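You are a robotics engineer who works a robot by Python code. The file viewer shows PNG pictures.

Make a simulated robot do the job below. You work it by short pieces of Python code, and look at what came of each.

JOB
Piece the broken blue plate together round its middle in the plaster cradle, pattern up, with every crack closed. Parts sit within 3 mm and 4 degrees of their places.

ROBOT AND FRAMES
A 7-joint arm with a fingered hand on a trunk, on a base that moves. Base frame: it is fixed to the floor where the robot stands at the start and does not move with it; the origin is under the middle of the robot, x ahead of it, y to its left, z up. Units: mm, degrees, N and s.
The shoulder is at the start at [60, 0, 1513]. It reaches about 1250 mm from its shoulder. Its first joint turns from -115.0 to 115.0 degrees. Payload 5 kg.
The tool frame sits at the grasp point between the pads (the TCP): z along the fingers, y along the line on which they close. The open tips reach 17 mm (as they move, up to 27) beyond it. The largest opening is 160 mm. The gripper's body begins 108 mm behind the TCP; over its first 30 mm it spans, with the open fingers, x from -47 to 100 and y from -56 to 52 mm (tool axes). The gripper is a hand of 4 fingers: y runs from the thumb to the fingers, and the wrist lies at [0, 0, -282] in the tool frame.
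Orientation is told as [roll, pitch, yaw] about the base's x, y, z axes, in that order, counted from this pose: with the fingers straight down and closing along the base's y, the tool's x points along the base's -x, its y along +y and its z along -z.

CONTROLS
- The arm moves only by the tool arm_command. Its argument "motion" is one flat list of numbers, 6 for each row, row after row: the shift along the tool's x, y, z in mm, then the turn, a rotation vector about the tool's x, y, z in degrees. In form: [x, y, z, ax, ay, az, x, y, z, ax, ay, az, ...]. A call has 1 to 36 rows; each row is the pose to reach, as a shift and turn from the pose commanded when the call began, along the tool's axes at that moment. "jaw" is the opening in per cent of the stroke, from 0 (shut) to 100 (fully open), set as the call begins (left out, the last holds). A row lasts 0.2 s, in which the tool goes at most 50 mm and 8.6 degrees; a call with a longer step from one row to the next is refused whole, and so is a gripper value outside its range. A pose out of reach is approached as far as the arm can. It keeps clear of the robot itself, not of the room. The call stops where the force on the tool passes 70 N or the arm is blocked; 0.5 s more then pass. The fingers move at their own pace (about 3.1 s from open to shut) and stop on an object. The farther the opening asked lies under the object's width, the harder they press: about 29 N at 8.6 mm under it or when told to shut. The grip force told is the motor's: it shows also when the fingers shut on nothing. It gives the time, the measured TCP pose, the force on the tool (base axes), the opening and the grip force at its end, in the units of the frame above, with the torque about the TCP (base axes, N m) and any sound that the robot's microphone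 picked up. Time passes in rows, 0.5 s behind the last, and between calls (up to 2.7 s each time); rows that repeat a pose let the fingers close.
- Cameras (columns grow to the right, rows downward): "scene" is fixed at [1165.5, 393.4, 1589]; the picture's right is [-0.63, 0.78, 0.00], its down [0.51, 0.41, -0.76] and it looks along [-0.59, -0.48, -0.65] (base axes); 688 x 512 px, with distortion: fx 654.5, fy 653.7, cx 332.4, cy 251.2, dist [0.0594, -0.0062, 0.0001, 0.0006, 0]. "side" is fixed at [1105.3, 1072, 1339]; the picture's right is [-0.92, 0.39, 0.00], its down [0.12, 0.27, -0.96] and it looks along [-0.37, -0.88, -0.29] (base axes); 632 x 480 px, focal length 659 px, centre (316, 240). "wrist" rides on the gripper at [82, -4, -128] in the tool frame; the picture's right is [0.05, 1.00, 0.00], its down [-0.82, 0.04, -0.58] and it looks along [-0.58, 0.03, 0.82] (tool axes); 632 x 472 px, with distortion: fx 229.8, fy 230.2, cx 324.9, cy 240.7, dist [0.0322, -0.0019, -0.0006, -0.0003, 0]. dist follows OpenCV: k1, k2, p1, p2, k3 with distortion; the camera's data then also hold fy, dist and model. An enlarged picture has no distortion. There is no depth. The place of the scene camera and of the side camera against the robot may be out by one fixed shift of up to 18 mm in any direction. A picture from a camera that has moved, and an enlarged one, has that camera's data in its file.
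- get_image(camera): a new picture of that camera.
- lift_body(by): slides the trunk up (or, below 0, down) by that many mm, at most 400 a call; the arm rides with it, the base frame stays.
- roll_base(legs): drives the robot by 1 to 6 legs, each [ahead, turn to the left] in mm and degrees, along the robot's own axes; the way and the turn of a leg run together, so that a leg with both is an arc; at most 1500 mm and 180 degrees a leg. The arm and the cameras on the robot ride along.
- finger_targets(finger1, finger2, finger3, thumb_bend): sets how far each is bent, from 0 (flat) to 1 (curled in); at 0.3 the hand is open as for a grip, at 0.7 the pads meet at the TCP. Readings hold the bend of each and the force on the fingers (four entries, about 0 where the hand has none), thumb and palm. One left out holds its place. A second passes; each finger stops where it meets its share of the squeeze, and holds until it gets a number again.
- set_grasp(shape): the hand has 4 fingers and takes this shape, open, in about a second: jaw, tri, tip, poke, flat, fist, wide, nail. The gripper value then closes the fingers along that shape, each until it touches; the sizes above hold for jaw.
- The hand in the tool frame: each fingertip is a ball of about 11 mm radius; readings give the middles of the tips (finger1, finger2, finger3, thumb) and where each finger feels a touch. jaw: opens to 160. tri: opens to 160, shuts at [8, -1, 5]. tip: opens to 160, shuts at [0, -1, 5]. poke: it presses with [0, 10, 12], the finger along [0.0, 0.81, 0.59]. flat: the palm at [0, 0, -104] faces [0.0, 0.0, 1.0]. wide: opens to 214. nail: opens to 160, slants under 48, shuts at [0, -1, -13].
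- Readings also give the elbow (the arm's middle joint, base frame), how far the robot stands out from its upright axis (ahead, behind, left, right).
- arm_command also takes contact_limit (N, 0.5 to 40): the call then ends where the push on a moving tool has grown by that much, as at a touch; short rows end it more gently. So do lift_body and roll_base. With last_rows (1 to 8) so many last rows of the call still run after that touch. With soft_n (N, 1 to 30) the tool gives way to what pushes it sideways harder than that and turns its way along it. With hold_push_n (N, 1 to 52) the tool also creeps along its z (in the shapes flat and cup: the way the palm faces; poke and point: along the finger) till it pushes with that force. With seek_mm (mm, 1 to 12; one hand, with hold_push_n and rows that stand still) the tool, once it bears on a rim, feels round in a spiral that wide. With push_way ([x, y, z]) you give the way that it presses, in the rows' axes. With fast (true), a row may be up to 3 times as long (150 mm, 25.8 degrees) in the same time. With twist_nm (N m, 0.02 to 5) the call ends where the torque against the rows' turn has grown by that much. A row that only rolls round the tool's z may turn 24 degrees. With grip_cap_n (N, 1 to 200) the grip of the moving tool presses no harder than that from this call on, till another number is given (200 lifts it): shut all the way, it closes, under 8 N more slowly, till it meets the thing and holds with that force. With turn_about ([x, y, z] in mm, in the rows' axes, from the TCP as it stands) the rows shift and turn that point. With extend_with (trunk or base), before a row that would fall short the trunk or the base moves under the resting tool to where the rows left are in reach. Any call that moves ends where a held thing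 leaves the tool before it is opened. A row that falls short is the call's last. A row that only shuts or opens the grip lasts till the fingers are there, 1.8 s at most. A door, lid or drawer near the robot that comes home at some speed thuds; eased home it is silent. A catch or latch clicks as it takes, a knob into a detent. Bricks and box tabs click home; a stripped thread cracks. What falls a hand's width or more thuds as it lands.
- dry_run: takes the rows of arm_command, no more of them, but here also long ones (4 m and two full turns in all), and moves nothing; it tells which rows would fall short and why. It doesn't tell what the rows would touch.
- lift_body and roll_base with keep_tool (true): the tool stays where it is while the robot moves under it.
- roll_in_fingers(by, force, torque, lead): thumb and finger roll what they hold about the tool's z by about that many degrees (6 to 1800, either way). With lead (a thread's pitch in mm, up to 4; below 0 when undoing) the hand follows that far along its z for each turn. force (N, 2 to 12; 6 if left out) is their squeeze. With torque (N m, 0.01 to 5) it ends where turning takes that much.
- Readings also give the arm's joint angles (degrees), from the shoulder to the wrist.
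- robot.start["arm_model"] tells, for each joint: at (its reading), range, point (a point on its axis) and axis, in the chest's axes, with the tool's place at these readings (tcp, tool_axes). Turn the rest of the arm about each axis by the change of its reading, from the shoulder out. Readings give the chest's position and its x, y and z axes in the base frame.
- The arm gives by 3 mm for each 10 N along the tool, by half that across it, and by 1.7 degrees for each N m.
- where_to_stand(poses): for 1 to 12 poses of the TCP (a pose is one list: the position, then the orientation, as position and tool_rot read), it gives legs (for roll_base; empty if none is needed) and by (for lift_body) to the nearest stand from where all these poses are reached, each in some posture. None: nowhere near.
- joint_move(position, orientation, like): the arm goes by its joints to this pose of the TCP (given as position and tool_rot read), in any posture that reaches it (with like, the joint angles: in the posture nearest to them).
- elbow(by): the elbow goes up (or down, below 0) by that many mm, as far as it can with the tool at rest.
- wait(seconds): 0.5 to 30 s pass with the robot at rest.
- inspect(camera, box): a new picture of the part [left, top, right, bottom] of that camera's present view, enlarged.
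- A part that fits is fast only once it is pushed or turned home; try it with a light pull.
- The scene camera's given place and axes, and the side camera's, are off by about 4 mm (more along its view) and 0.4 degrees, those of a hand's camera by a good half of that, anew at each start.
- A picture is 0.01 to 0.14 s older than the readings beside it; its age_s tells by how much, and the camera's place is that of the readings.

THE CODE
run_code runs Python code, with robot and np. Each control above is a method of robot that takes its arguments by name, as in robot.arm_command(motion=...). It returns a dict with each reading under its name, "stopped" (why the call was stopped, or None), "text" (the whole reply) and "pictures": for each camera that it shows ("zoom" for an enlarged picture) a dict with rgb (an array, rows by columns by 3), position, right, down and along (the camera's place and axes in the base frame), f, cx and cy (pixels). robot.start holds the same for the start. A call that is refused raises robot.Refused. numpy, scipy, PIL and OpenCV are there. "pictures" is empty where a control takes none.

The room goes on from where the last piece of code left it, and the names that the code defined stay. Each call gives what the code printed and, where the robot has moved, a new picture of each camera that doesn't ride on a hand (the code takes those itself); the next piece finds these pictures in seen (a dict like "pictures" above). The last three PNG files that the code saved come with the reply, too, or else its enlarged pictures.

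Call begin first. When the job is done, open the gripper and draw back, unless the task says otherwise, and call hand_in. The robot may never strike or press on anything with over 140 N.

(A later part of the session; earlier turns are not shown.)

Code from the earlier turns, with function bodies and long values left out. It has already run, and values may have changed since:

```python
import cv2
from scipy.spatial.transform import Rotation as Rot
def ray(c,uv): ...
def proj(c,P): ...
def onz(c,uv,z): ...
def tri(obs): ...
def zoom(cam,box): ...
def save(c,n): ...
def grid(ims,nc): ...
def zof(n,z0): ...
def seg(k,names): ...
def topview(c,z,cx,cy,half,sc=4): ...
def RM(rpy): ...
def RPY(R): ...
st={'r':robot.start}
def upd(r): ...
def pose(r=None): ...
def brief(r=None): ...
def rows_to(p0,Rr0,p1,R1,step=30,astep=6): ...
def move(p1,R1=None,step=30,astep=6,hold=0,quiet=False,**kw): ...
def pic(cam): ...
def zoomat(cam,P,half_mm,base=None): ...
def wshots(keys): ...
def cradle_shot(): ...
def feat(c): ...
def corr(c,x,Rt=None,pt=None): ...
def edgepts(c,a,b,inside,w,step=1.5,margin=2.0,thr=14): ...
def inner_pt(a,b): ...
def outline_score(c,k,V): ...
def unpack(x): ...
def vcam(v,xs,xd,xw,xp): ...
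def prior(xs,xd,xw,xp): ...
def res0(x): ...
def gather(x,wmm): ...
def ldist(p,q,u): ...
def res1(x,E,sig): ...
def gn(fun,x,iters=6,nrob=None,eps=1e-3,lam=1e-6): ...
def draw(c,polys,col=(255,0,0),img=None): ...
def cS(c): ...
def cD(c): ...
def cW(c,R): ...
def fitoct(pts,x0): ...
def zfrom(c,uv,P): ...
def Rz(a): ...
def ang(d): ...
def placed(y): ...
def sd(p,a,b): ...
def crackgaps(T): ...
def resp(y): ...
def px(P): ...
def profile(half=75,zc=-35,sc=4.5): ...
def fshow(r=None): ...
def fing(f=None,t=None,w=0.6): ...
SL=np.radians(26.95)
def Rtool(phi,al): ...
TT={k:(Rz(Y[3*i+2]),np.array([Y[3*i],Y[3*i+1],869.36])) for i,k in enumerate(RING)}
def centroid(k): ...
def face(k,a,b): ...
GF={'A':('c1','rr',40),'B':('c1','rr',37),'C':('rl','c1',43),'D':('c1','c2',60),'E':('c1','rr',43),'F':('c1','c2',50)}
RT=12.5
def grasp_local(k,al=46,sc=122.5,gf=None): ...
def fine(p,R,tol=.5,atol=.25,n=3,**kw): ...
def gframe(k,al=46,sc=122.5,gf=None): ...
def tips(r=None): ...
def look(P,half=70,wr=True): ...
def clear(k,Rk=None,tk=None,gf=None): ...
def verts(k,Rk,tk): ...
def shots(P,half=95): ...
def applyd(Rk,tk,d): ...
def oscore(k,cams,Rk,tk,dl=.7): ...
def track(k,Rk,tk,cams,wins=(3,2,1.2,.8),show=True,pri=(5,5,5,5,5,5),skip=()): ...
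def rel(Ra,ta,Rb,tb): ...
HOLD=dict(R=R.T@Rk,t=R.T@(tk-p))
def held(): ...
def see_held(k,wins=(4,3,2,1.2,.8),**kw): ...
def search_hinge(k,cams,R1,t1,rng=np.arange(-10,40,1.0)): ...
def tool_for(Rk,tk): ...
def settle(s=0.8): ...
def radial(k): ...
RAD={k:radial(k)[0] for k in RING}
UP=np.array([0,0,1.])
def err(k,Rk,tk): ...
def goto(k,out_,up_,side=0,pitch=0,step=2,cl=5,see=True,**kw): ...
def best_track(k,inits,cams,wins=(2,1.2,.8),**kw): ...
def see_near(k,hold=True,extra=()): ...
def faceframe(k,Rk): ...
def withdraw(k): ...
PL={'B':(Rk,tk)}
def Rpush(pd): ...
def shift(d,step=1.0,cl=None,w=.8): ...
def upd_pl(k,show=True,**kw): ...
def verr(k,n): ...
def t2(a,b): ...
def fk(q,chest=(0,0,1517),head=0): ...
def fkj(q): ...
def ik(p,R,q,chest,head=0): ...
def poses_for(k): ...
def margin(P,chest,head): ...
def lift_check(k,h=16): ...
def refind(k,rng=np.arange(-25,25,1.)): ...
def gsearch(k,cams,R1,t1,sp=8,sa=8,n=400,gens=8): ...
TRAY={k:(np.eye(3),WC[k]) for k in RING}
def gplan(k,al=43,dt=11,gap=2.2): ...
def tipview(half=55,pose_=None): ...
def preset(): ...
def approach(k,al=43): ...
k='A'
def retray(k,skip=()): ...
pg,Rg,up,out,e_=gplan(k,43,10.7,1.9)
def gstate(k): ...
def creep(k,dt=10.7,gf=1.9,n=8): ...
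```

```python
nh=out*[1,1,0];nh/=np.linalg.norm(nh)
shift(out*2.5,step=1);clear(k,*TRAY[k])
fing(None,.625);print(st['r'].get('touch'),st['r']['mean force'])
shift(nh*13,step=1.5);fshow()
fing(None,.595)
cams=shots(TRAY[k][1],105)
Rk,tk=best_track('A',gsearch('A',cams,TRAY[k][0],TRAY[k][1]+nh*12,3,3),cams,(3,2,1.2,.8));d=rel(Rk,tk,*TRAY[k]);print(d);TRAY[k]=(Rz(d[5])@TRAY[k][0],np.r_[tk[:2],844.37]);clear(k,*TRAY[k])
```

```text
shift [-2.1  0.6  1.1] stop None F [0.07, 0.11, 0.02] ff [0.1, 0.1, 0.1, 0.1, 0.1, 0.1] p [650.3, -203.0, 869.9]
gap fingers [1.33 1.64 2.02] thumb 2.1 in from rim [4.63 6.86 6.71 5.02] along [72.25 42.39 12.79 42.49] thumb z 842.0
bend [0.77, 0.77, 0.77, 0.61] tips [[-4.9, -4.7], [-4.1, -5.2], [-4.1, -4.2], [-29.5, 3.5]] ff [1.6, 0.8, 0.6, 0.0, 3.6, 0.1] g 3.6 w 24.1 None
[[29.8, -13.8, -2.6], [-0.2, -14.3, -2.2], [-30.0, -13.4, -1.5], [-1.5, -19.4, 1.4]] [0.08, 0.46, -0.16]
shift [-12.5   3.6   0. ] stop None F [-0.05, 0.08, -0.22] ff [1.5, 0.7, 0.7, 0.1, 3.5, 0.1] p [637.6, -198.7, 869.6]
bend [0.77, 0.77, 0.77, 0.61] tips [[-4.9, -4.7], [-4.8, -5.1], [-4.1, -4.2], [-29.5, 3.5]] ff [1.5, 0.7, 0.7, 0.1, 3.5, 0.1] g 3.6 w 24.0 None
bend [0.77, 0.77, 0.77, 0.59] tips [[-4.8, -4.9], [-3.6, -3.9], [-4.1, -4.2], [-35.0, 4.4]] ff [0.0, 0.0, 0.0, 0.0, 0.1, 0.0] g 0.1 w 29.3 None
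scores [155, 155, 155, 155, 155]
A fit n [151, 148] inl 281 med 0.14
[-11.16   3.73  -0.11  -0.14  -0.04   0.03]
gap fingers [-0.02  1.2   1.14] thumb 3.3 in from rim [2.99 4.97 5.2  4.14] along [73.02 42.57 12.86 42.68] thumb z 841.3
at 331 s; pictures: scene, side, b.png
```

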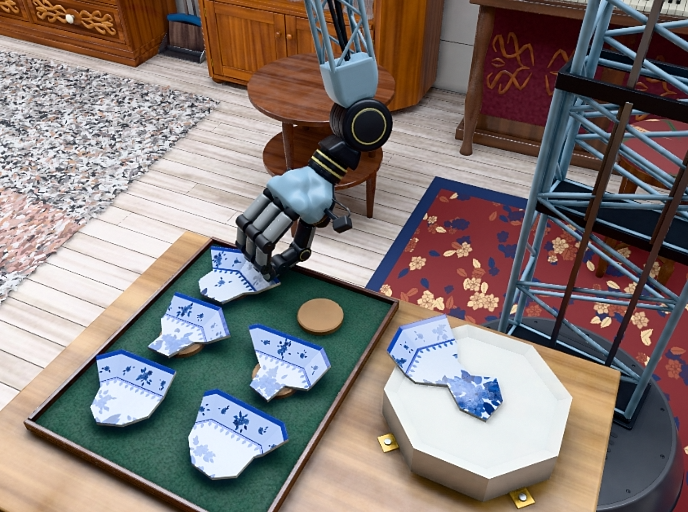

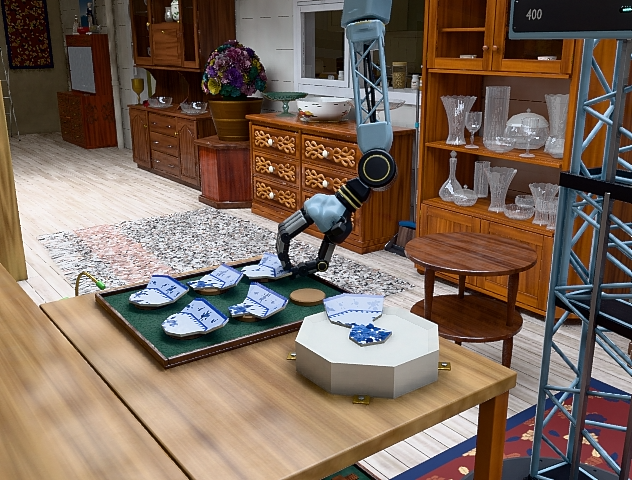

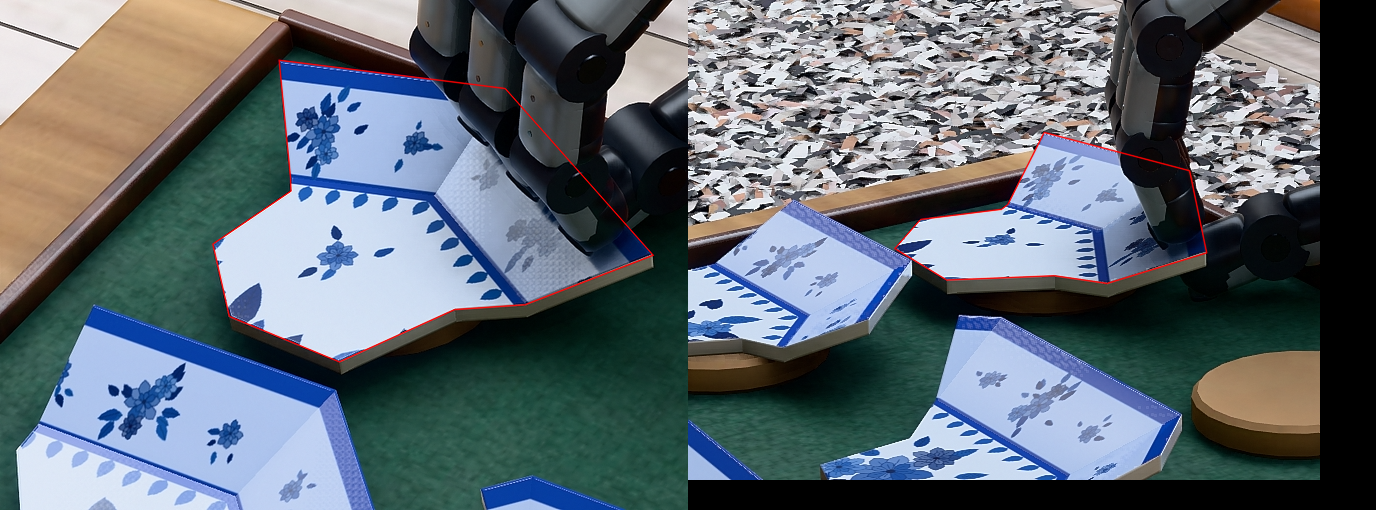

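```python
def creep(k,dt=10.7,gf=1.9,n=7):
    for i in range(n):
        g=gstate(k);dz=gf-g['gf'];dd=dt-g['dt'];ff=st['r']['finger forces']
        if ff[4]>1.5: print('thumb touches',st['r'].get('touch'));break
        if abs(dd)<.9 and abs(dz)<1.3: break
        adv=0 if abs(dz)>1.8 else np.clip(dd,-3,3.5)
        shift(g['up']*dz*.8-g['out']*adv-g['e']*g['al']*.4,step=1.5,cl=6);clear(k,*TRAY[k])
fing(None,.60)
creep(k,10.5,2.2);retray(k);clear(k,*TRAY[k]);tipview()
```

```text
bend [0.77, 0.77, 0.77, 0.6] tips [[-4.8, -4.9], [-3.6, -3.9], [-4.1, -4.2], [-33.2, 4.3]] ff [0.0, 0.0, 0.0, 0.0, 0.0, 0.0] g 0.1 w 27.9 None
shift [ 3.4 -1.4 -0.6] stop None F [-0.2, 0.01, -0.44] ff [0.1, 0.0, 0.0, 0.1, 0.6, 0.0] p [642.0, -201.2, 870.0]
gap fingers [2.44 3.66 3.6 ] thumb -3.3 in from rim [7.39 9.37 9.6  9.25] along [71.97 41.51 11.81 41.29] thumb z 844.9
shift [ 0.8 -0.1 -1.3] stop None F [0.02, 0.07, 0.11] ff [0.0, 0.1, 0.0, 0.1, 0.1, 0.1] p [641.4, -200.9, 869.6]
gap fingers [1.78 3.   2.94] thumb 0.3 in from rim [6.98 8.96 9.19 8.7 ] along [72.08 41.62 11.92 41.26] thumb z 841.9
shift [ 1.4 -0.3 -1.1] stop None F [0.17, 0.12, 0.03] ff [0.0, 0.1, 0.0, 0.1, 0.1, 0.0] p [642.5, -200.3, 867.5]
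gap fingers [0.31 1.52 1.47] thumb 1.8 in from rim [ 8.71 10.69 10.92 10.43] along [72.97 42.52 12.82 42.16] thumb z 839.8
A fit n [154, 167] inl 289 med 0.19
moved on the stand [ 1.01 -0.72 -0.15 -0.15 -0.08 -0.48]
gap fingers [-0.42  0.91  0.97] thumb 2.4 in from rim [7.28 9.49 9.95 9.23] along [72.97 42.54 12.84 42.06] thumb z 839.8
at 338 s; pictures: scene, side, b.png, a.png
```

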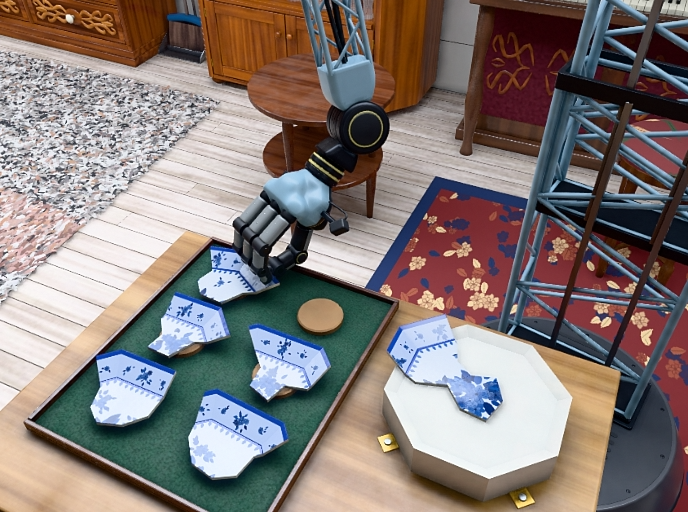

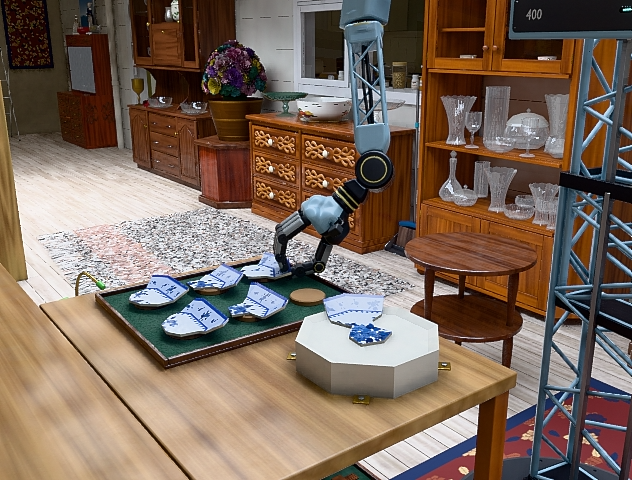

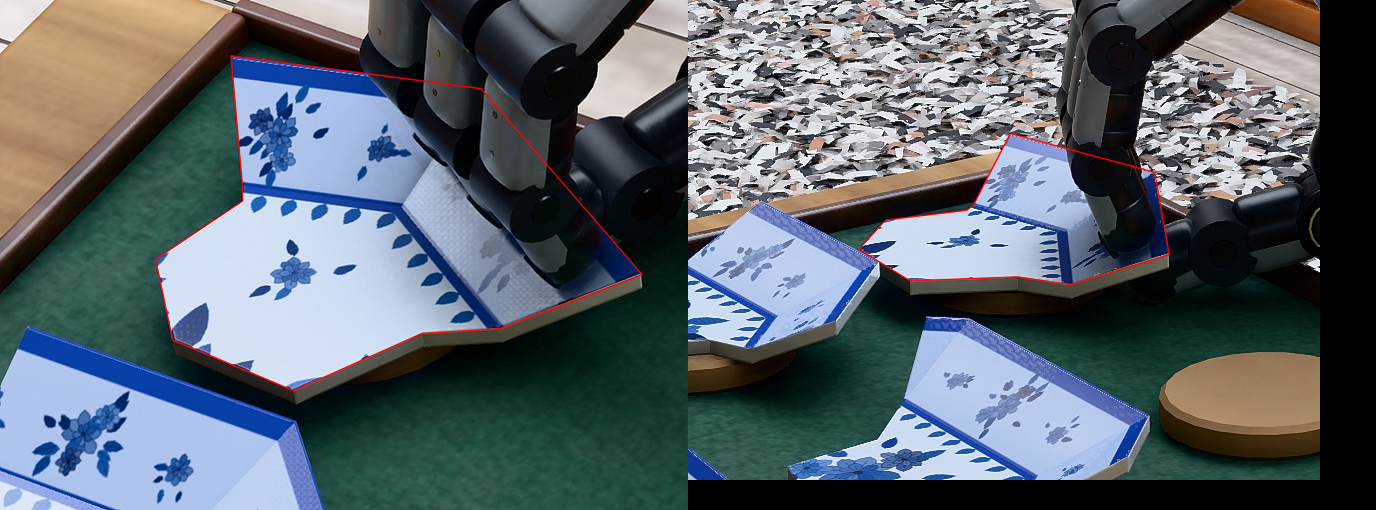

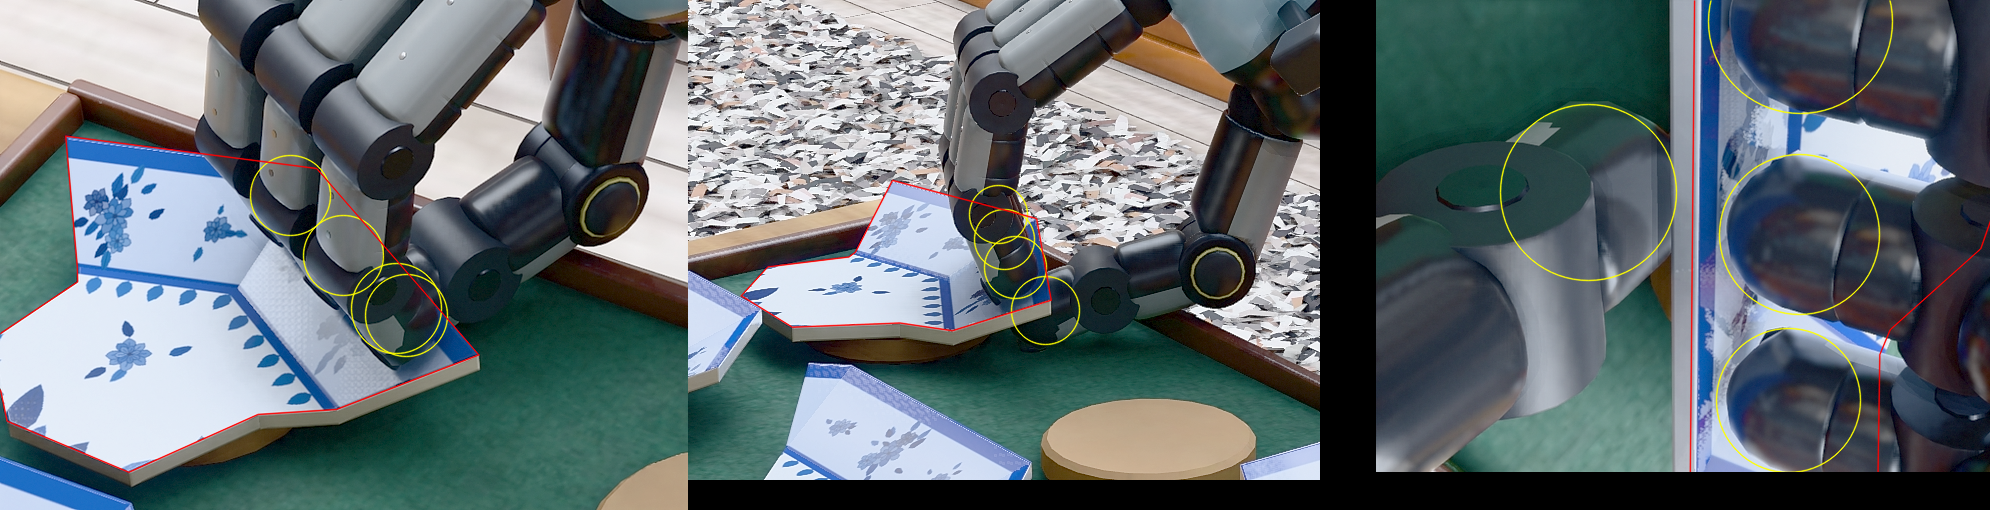

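```python
shift(-out*1.2+up*.3,step=1,cl=6);clear(k,*TRAY[k])
fing(None,.642,1.0);print(st['r'].get('touch'),st['r']['mean force']);clear(k,*TRAY[k])
```

```text
shift [ 1.2 -0.3 -0.3] stop None F [0.03, -0.02, 0.31] ff [0.0, 0.0, 0.1, 0.1, 0.3, 0.0] p [644.5, -201.0, 867.8]
gap fingers [0.81 2.14 2.2 ] thumb 1.2 in from rim [ 9.04 11.24 11.7  10.99] along [72.91 42.48 12.78 42.  ] thumb z 840.1
bend [0.77, 0.77, 0.77, 0.63] tips [[-4.8, -4.9], [-3.9, -5.3], [-2.7, -5.1], [-25.8, 4.4]] ff [5.1, 4.1, 3.2, 0.0, 12.8, 0.0] g 12.6 w 23.2 None
[[28.9, -11.9, -0.1], [-2.2, -12.1, 0.2], [-33.8, -9.8, 2.0], [0.1, -15.7, 0.8]] [0.31, -0.24, -0.08]
gap fingers [0.58 2.02 3.57] thumb -6.2 in from rim [ 9.26 10.04 11.45 13.22] along [72.95 42.37 12.82 42.21] thumb z 845.7
at 342 s; pictures: scene, side
```

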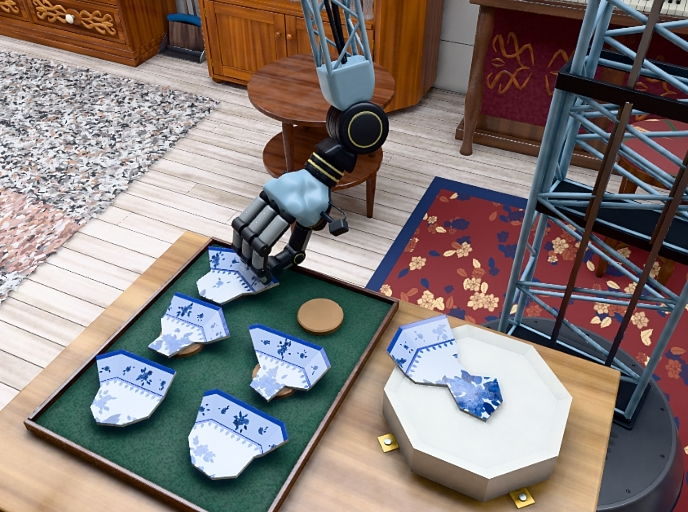

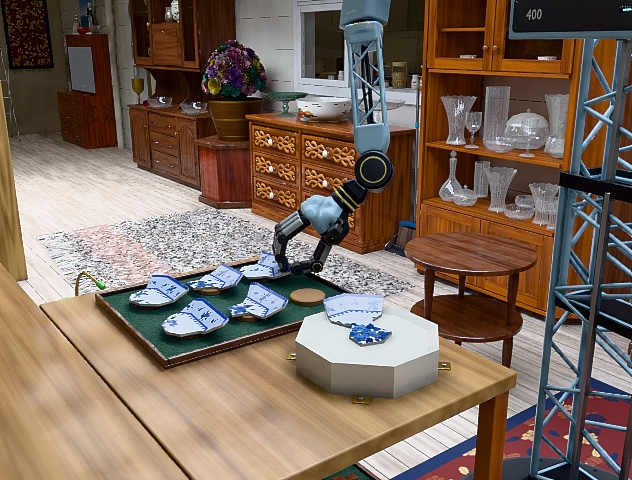

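```python
def refind(k,sp=3,sa=4):
    R1,t1=held();cams=shots(t1,100)
    Rk,tk=best_track(k,gsearch(k,cams,R1,t1,sp,sa,250,7)[:3]+[(R1,t1)],cams,(3,2,1.2,.8));p,R=pose();print('change in hand',rel(Rk,tk,R1,t1));HOLD.update(R=R.T@Rk,t=R.T@(tk-p))
    print('tilt %.1f'%np.degrees(np.arccos(Rk[2,2])),'lowest underside %.1f'%(verts(k,Rk,tk)[:,2].min()-5));clear(k,Rk,tk);return Rk,tk
def lift_check(k,h=18):
    p,R=pose();Rk,tk=track(k,*TRAY[k],shots(TRAY[k][1]),show=False);HOLD.update(R=R.T@Rk,t=R.T@(tk-p));print('moved by the grip',rel(Rk,tk,*TRAY[k]))
    shift(UP*h,step=2.5,w=1.5);fshow();print(st['r'].get('touch'))
    return refind(k)
Rk,tk=lift_check(k)
```

```text
moved by the grip [ 2.35  0.25  0.78 -0.59  1.65  1.19]
shift [ 0.  0. 18.] stop None F [-0.15, 0.01, -1.14] ff [4.9, 3.7, 3.4, 0.0, 13.0, 0.0] p [644.0, -202.7, 885.3]
bend [0.77, 0.77, 0.77, 0.63] tips [[-4.8, -4.9], [-3.9, -5.3], [-2.7, -5.1], [-25.8, 4.4]] ff [4.9, 3.7, 3.4, 0.0, 13.0, 0.0] g 12.5 w 23.0 None
[[30.2, -11.9, -1.9], [-1.0, -11.8, -3.0], [-33.0, -10.8, -0.5], [0.7, -16.1, 1.1]]
scores [135, 135, 135, 135]
A fit n [156, 163] inl 260 med 0.27
change in hand [ 0.57  1.61 -0.99  0.34  2.06  0.28]
tilt 3.8 lowest underside 853.6
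gap fingers [-1.76 -1.29 -0.64] thumb -3.2 in from rim [ 7.85  8.19  9.17 12.8 ] along [70.97 40.35 10.75 40.92] thumb z 863.5
at 346 s; pictures: scene, side, b.png
```

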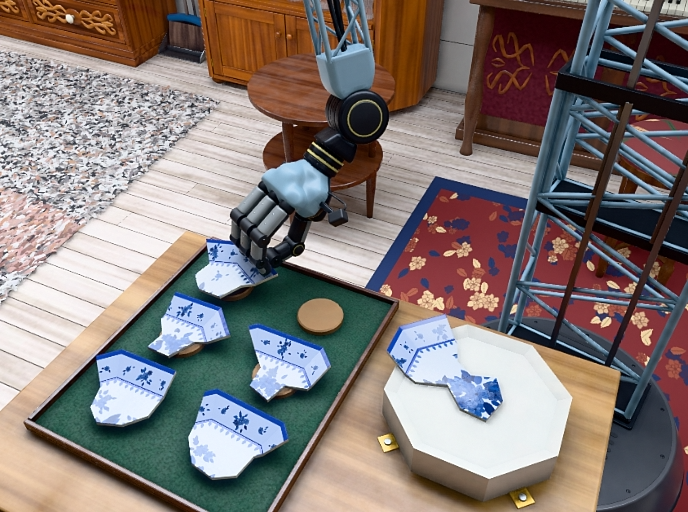

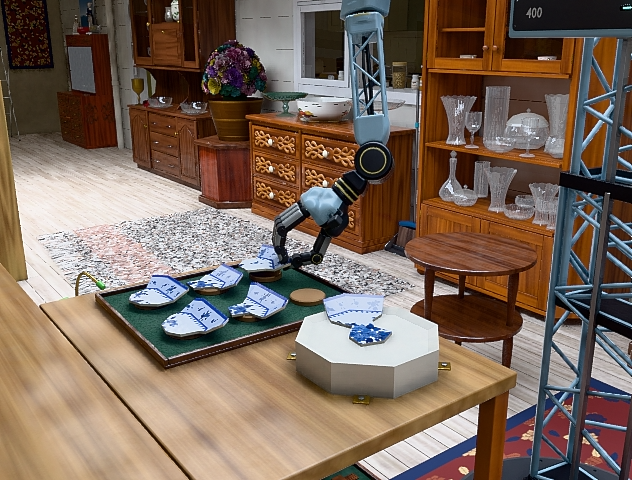

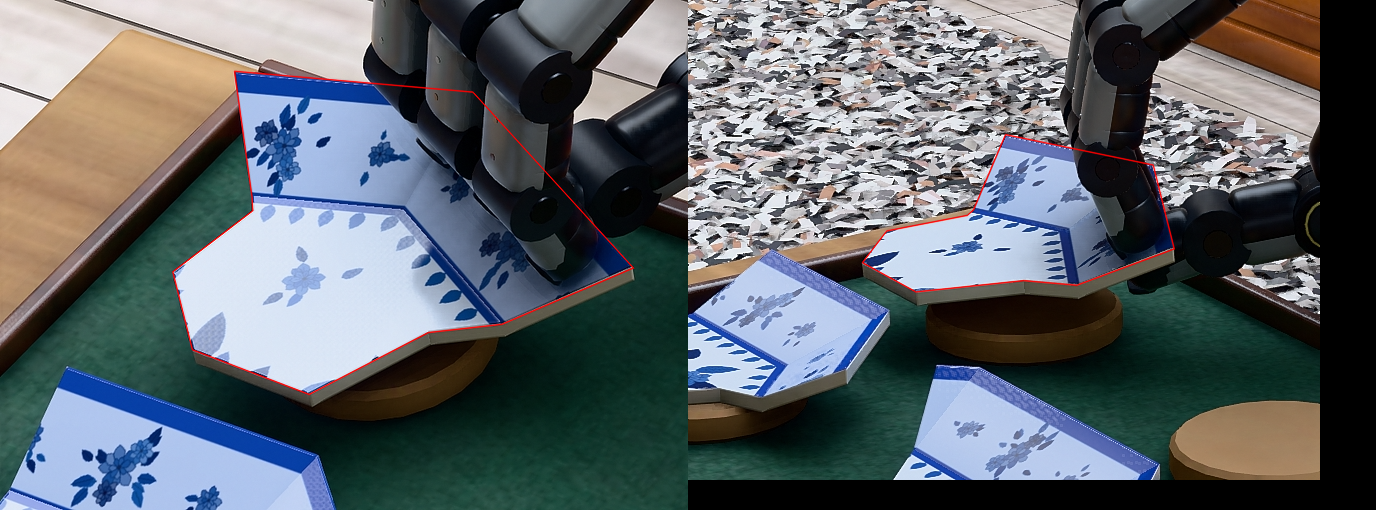

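```python
def yawof(Rk): return ang(Rk[:,0])
def path_rows(way,step=14,astep=3.2):
    p0,Rr=pose();R1,t1=held();cur=(yawof(R1),t1);rows=[]
    for yw,t in way:
        t=np.array(t,float);n=int(max(1,np.ceil(np.linalg.norm(t-cur[1])/step),np.ceil(abs(yw-cur[0])/astep)))
        for i in range(1,n+1):
            p,R=tool_for(Rz(cur[0]+(yw-cur[0])*i/n),cur[1]+(t-cur[1])*i/n)
            rows.append(list(Rr.T@(p-p0))+list(Rot.from_matrix(Rr.T@R).as_rotvec(degrees=True)))
        cur=(yw,t)
    return rows
def dry(way):
    rows=path_rows(way,60,12);print(robot.dry_run(motion=[float(v) for r_ in rows for v in r_])['text'])
def carry(yw,t,step=14,astep=3.2):
    for it in range(5):
        R1,t1=held();y0=yawof(R1);y1=y0+((yw-y0+180)%360-180)
        rows=path_rows([(y1,t)],step,astep);last=len(rows)<=35
        rows=rows+rows[-1:] if last else rows[:min(35,len(rows)-3)]
        r=upd(robot.arm_command(motion=[float(v) for r_ in rows for v in r_]))
        if last or r['stopped']:break
    brief();fshow()
y0=yawof(Rk);shift(UP*30,step=5,w=0)
move(*tool_for(Rz(y0),np.r_[tk[:2],940]),step=8,astep=1.5,hold=1);settle(1.5);Rk,tk=see_held(k,wins=(2,1.2,.8))
yt=yawof(TT[k][0]);print(y0,yt)
dry([(-45,[660,20,945]),(yt,TT[k][1]+RAD[k]*5+UP*70),(yt,TT[k][1])])
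```

```text
shift [ 0.  0. 30.] stop None F None ff [4.9, 3.7, 3.5, 0.0, 13.0, 0.0] p [643.7, -203.5, 914.3]
t 348.9 p [642.9, -202.2, 960.7] rot [50.0, 1.2, -105.8] F [0.3, -0.5, -0.2] T [0.03, 0.02, 0.05] w 23.0 g 13.1 stop None q [72.1, 76.6, 13.8, 119.8, -32.6, -53.1, -24.8]
A fit n [141, 163] inl 239 med 0.33
change in hand [-0.36  0.27  0.69 -0.03  0.29 -0.17]  tilt [-9.35  0.58 -0.04]
-9.174557049968994 -114.5349620149482
every row is in reach
fingertips at the last pose, as now bent (base frame): [[717.0, 295.0, 893.0], [692.0, 311.0, 892.0], [665.0, 325.0, 892.0], [695.0, 316.0, 869.0]]
at 350 s; pictures: scene, side, b.png
```

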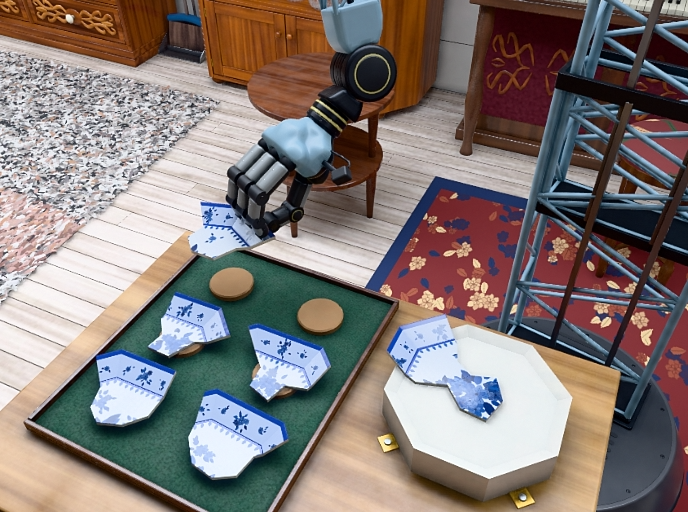

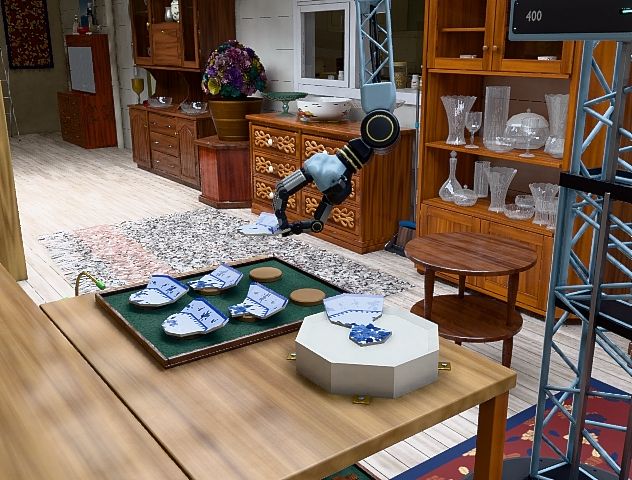

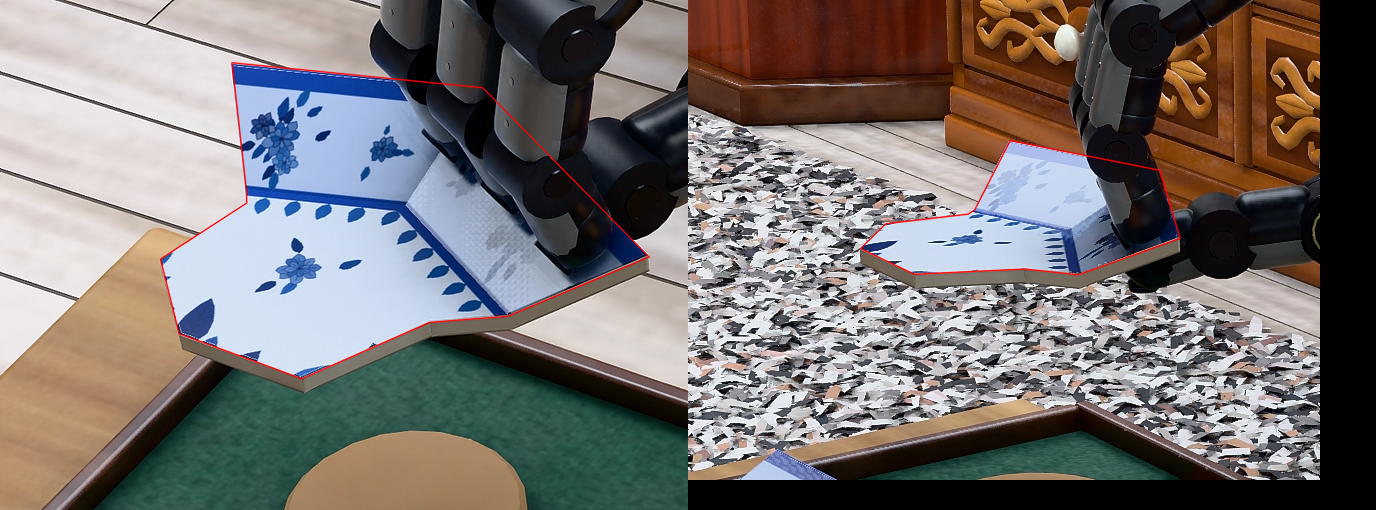

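```python
carry(-45,[730,0,945]);settle();Rk,tk=see_held(k,wins=(3,2,1.2,.8),show=False)
carry(yt,TT[k][1]+RAD[k]*5+UP*70)
carry(yt,TT[k][1]+RAD[k]*5+UP*20,step=5);settle()
H0=dict(HOLD);Rk,tk=see_held(k,wins=(3,2,1.2,.8));err(k,Rk,tk)
w=cW(pic('wrist'),pose()[1]);save(cv2.resize(draw(w,[verts(k,Rk,tk),verts('M',*TT['M']),verts('B',*PL['B'])]),None,fx=2,fy=2),'a.png')
```

```text
t 354.5 p [719.7, 45.6, 966.8] rot [50.7, 1.8, -141.5] F [0.0, -0.1, -0.9] T [0.04, 0.01, -0.01] w 23.0 g 12.4 stop None q [49.9, 94.9, 41.4, 123.1, 23.9, -96.7, -29.4]
bend [0.77, 0.78, 0.77, 0.63] tips [[-4.9, -5.6], [-3.9, -5.3], [-2.7, -5.1], [-25.8, 4.4]] ff [5.0, 3.6, 3.5, 0.0, 13.0, 0.1] g 12.4 w 23.0 None
change in hand [-0.41 -1.88 -1.33  0.02 -0.25  0.57]  tilt [-44.5   -0.66   0.16]
t 360.2 p [690.6, 305.1, 962.7] rot [50.8, 1.1, 148.8] F [-0.4, 0.4, -1.7] T [0.03, -0.08, 0.01] w 23.0 g 12.4 stop None q [10.6, 95.1, 50.1, 83.1, 103.0, -98.9, 15.1]
bend [0.77, 0.78, 0.77, 0.63] tips [[-4.9, -5.6], [-3.9, -5.3], [-2.7, -5.1], [-25.8, 4.4]] ff [4.9, 3.6, 3.5, 0.0, 13.0, 0.0] g 12.4 w 23.0 None
t 362.6 p [694.5, 308.2, 910.3] rot [50.3, 1.3, 148.1] F [0.5, -1.1, -1.8] T [0.02, -0.04, 0.0] w 23.0 g 12.9 stop None q [8.8, 99.1, 48.4, 77.6, 101.4, -96.5, 13.6]
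bend [0.77, 0.78, 0.77, 0.63] tips [[-4.9, -5.6], [-3.9, -5.3], [-2.7, -5.1], [-25.8, 4.4]] ff [4.9, 3.7, 3.7, 0.0, 13.1, 0.1] g 12.9 w 23.0 None
A fit n [115, 48] inl 130 med 0.19
change in hand [ 0.66 -0.78  0.14 -0.02 -0.07  0.13]  tilt [-114.55   -0.25    0.25]
A error: out 6.27 side -3.36 up 19.23 | yaw -0.02 roll(about out) -0.13 pitch(about side,+=rim down) -0.33 | worst vertex 20.87
at 363 s; pictures: scene, side, b.png, a.png
```

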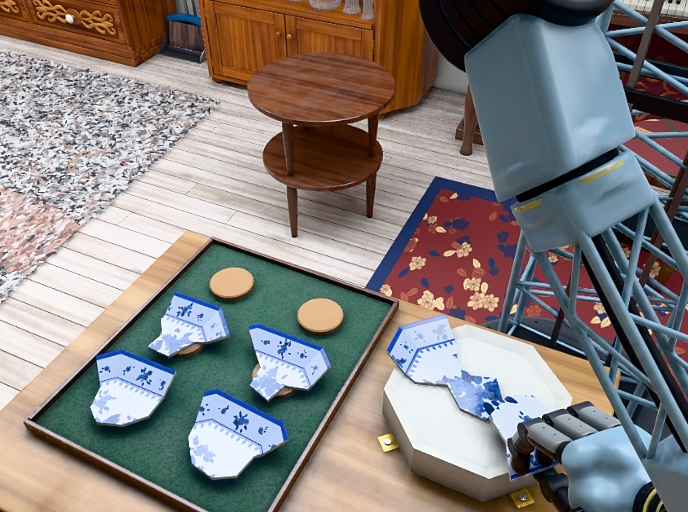

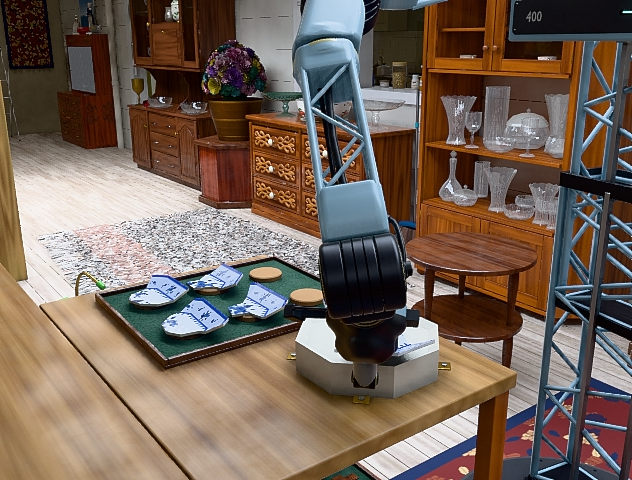

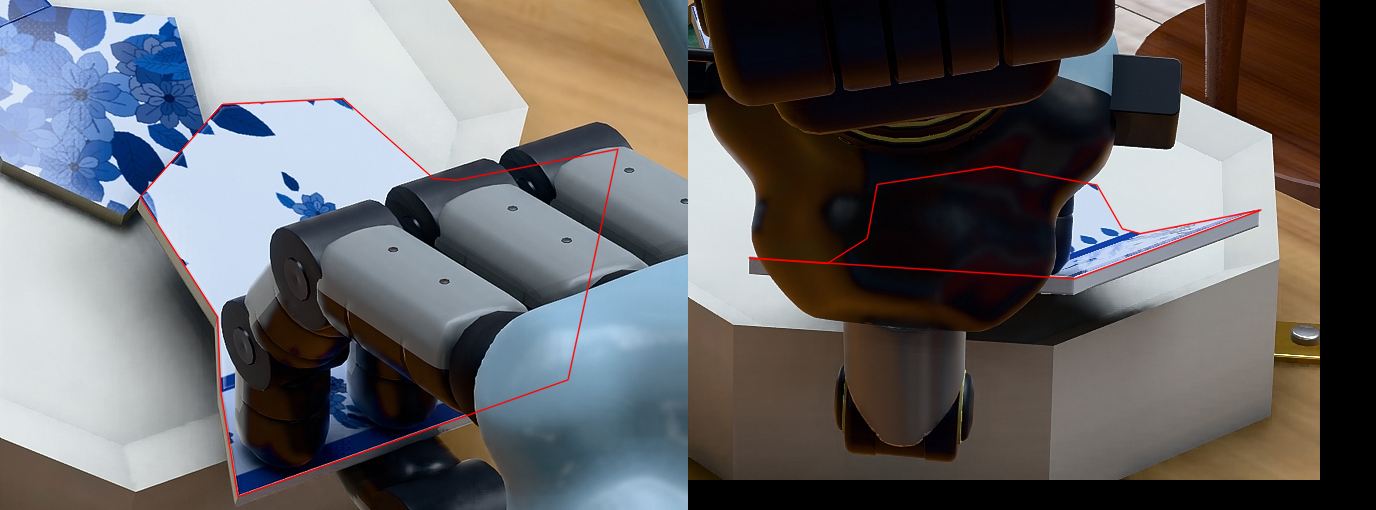

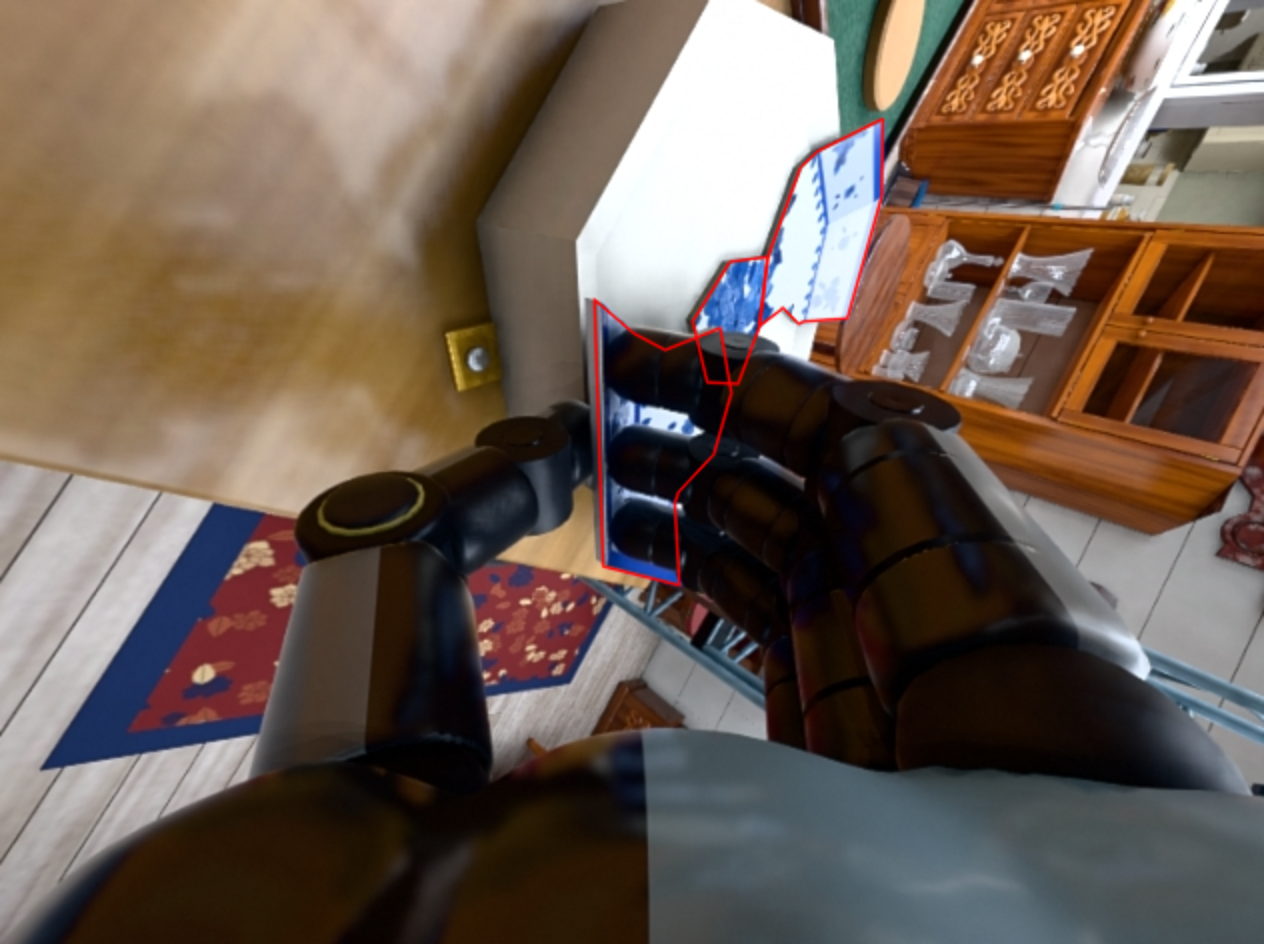

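```python
for o,u in((4,10),(2.5,5),(1.8,3.0)):
    Rk,tk=goto(k,o,u,step=1.5)
clear(k,Rk,tk)
```

```text
stop None meanF [-0.05, -0.23, -1.25] ff [4.9, 3.6, 3.5, 0.0, 13.1, 0.1] p [689.7, 308.0, 899.9]
A fit n [126, 47] inl 143 med 0.16
change in hand [ 0.83  0.66  1.11  0.02 -0.04  0.03]  tilt [-114.54   -0.03   -0.16]
A error: out 5.04 side 0.67 up 9.99 | yaw -0.00 roll(about out) -0.09 pitch(about side,+=rim down) 0.13 | worst vertex 11.33
stop None meanF [-0.15, -0.17, -1.41] ff [4.9, 3.6, 3.6, 0.0, 13.1, 0.0] p [688.8, 305.0, 895.4]
A fit n [128, 53] inl 153 med 0.13
change in hand [ 0.66  0.63 -1.43 -0.05 -0.02  0.04]  tilt [-114.49   -0.06   -0.21]
A error: out 2.78 side -0.07 up 4.06 | yaw 0.04 roll(about out) -0.13 pitch(about side,+=rim down) 0.17 | worst vertex 5.09
stop None meanF [-0.09, -0.27, -1.45] ff [4.9, 3.6, 3.6, 0.0, 13.1, 0.0] p [689.9, 305.0, 893.4]
A fit n [119, 49] inl 115 med 0.51
change in hand [ 0.52  0.31  3.39 -1.99 -0.02 -0.12]  tilt [-114.61    0.24   -1.76]
A error: out 3.82 side -1.25 up 5.47 | yaw -0.08 roll(about out) -0.49 pitch(about side,+=rim down) 1.71 | worst vertex 8.06
gap fingers [-2.93 -2.03 -0.91] thumb -2.3 in from rim [10.26 10.79 11.27 14.79] along [71.12 40.72 11.12 40.81] thumb z 870.7
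at 370 s; pictures: scene, side, b.png
```

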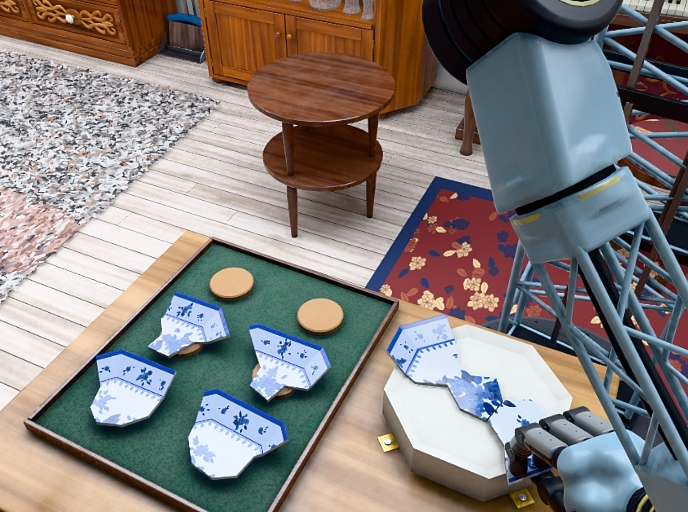

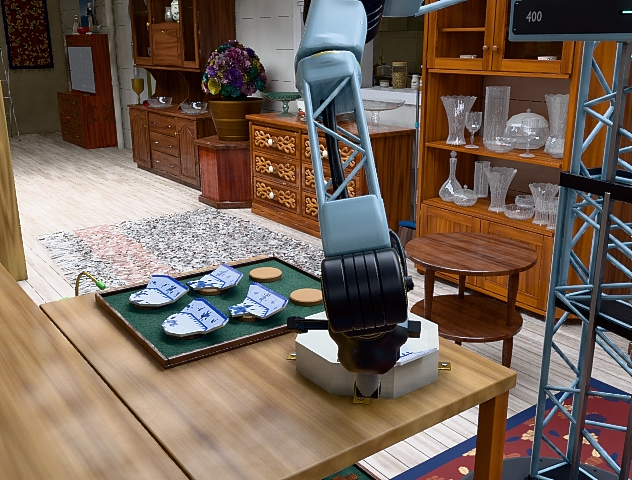

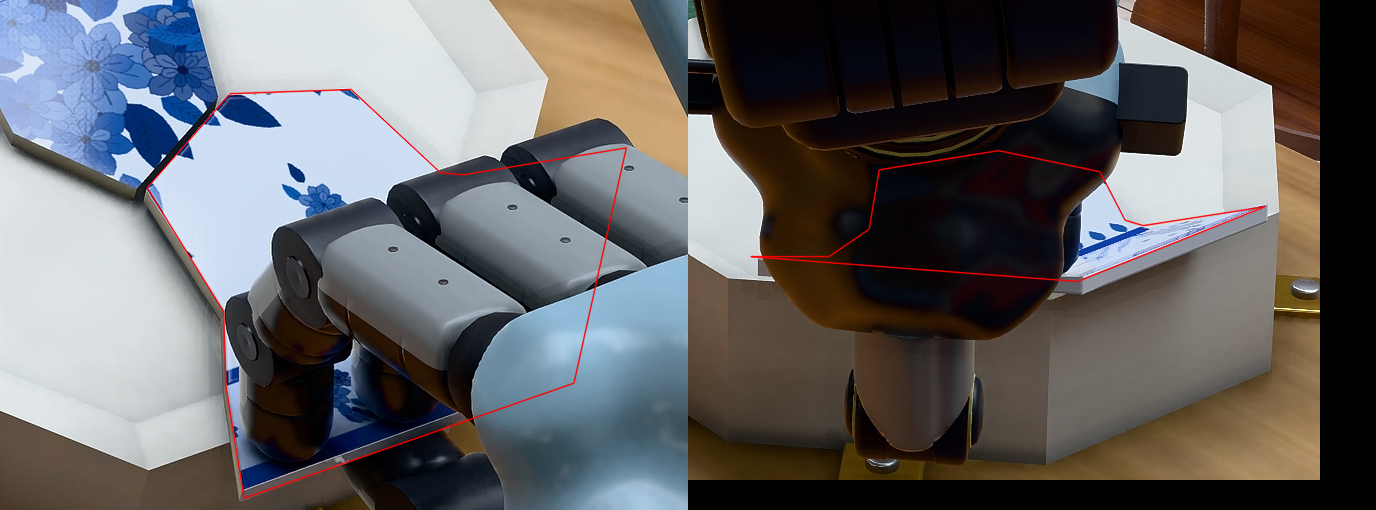

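```python
def see2(k,extra=(),hold=True,base=None,show=True,pri=(3,3,3,1.0,1.0,1.5)):
    R1,t1=base or held();cams=shots(t1)
    inits=[(R1,t1+np.array(d)) for d in([0,0,0],[0,0,1.5],[0,0,-1.5],[1.5,0,0],[-1.5,0,0],[0,1.5,0],[0,-1.5,0])]+list(extra)
    res=[]
    for Ri,ti in inits:
        R2,t2=track(k,Ri,ti,cams,(1.8,1.2,.8),show=False,pri=pri);res.append((oscore(k,cams,R2,t2,.35),R2,t2))
    res.sort(key=lambda a:-a[0]);Rk,tk=track(k,res[0][1],res[0][2],cams,(.7,),show=show,pri=pri)
    print('scores',[round(float(a[0])) for a in res]);err(k,Rk,tk)
    if hold: p,R=pose();HOLD.update(R=R.T@Rk,t=R.T@(tk-p))
    else: PL[k]=(Rk,tk)
    return Rk,tk
def goto(k,out_,up_,side=0,pitch=0,step=1.5,cl=5,gain=1.0,yaw=0):
    o=RAD[k];s=np.array([-o[1],o[0],0]);Rt=Rz(yaw)@Rot.from_rotvec(s*np.radians(pitch)).as_matrix()@TT[k][0];tt=TT[k][1]+o*out_+UP*up_+s*side
    R1,t1=held();dr=Rot.from_matrix(Rt@R1.T).as_rotvec(degrees=True)
    if np.linalg.norm(dr)<.35: Rt=R1
    tt=t1+(tt-t1)*gain
    move(*tool_for(Rt,tt),step=step,astep=1,contact_limit=cl,quiet=True);stp=st['r']['stopped']
    r=settle(1.0);print('stop',stp and stp[:40],'meanF',r.get('mean force'),'ff',r['finger forces'],'thumb',r['fingertips'][3])
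    return see2(k,[(Rt,tt)])
Rk,tk=see2(k,base=(TT[k][0],TT[k][1]+RAD[k]*1.8+UP*3));clear(k,Rk,tk)
```

```text
A fit n [134, 56] inl 160 med 0.23
scores [61, 61, 61, 61, 61, 61, 61]
A error: out 1.91 side 0.63 up 3.04 | yaw 0.04 roll(about out) 0.25 pitch(about side,+=rim down) -0.10 | worst vertex 3.89
gap fingers [-2.38 -1.96 -1.3 ] thumb -2.5 in from rim [ 7.06  7.74  8.37 12.44] along [72.49 42.08 12.47 42.58] thumb z 870.7
at 370 s; pictures: b.png
```

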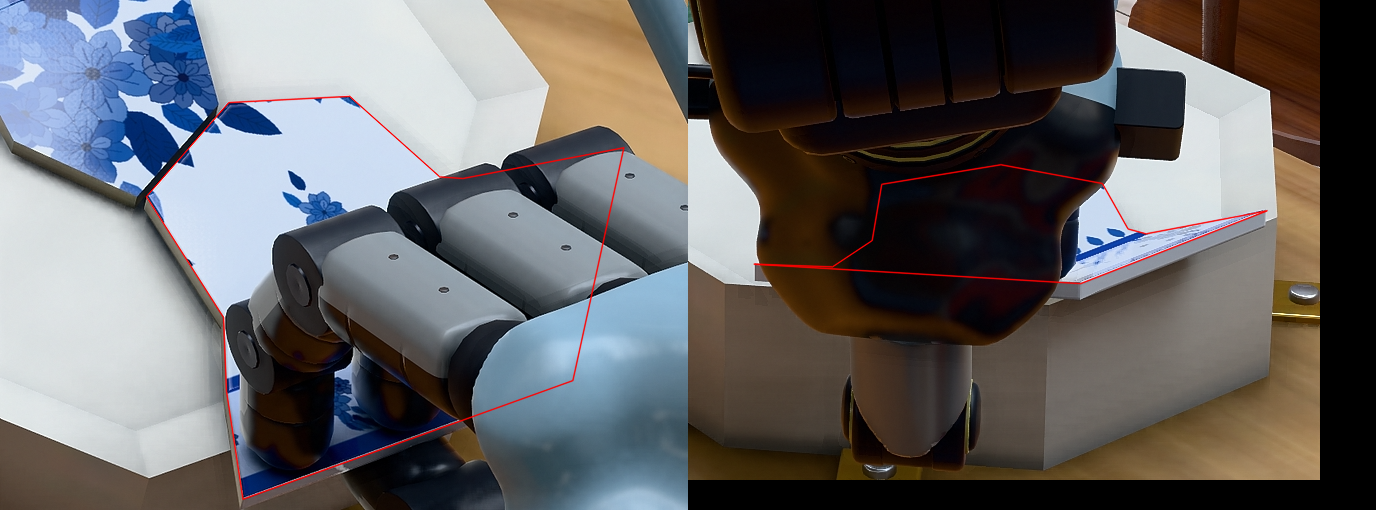

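```python
Rk,tk=goto(k,0.9,1.4,step=1)
Rk,tk=goto(k,0.3,0.4,step=.7)
```

```text
stop None meanF [0.11, -0.04, -1.27] ff [4.8, 3.6, 3.5, 0.1, 13.1, 0.0] thumb [-0.2, -25.8, 4.4]
A fit n [133, 54] inl 160 med 0.20
scores [61, 61, 61, 61, 61, 61, 61, 61]
A error: out 0.64 side 0.05 up 2.14 | yaw 0.01 roll(about out) 0.27 pitch(about side,+=rim down) -0.13 | worst vertex 2.59
stop None meanF [0.09, -0.19, -1.4] ff [4.9, 3.6, 3.6, 0.0, 13.1, 0.0] thumb [-0.2, -25.8, 4.4]
A fit n [130, 55] inl 148 med 0.23
scores [55, 55, 55, 54, 54, 54, 49, 49]
A error: out -0.17 side 0.35 up 0.97 | yaw -0.03 roll(about out) 0.33 pitch(about side,+=rim down) -0.22 | worst vertex 1.48
at 374 s; pictures: scene, side, b.png
```

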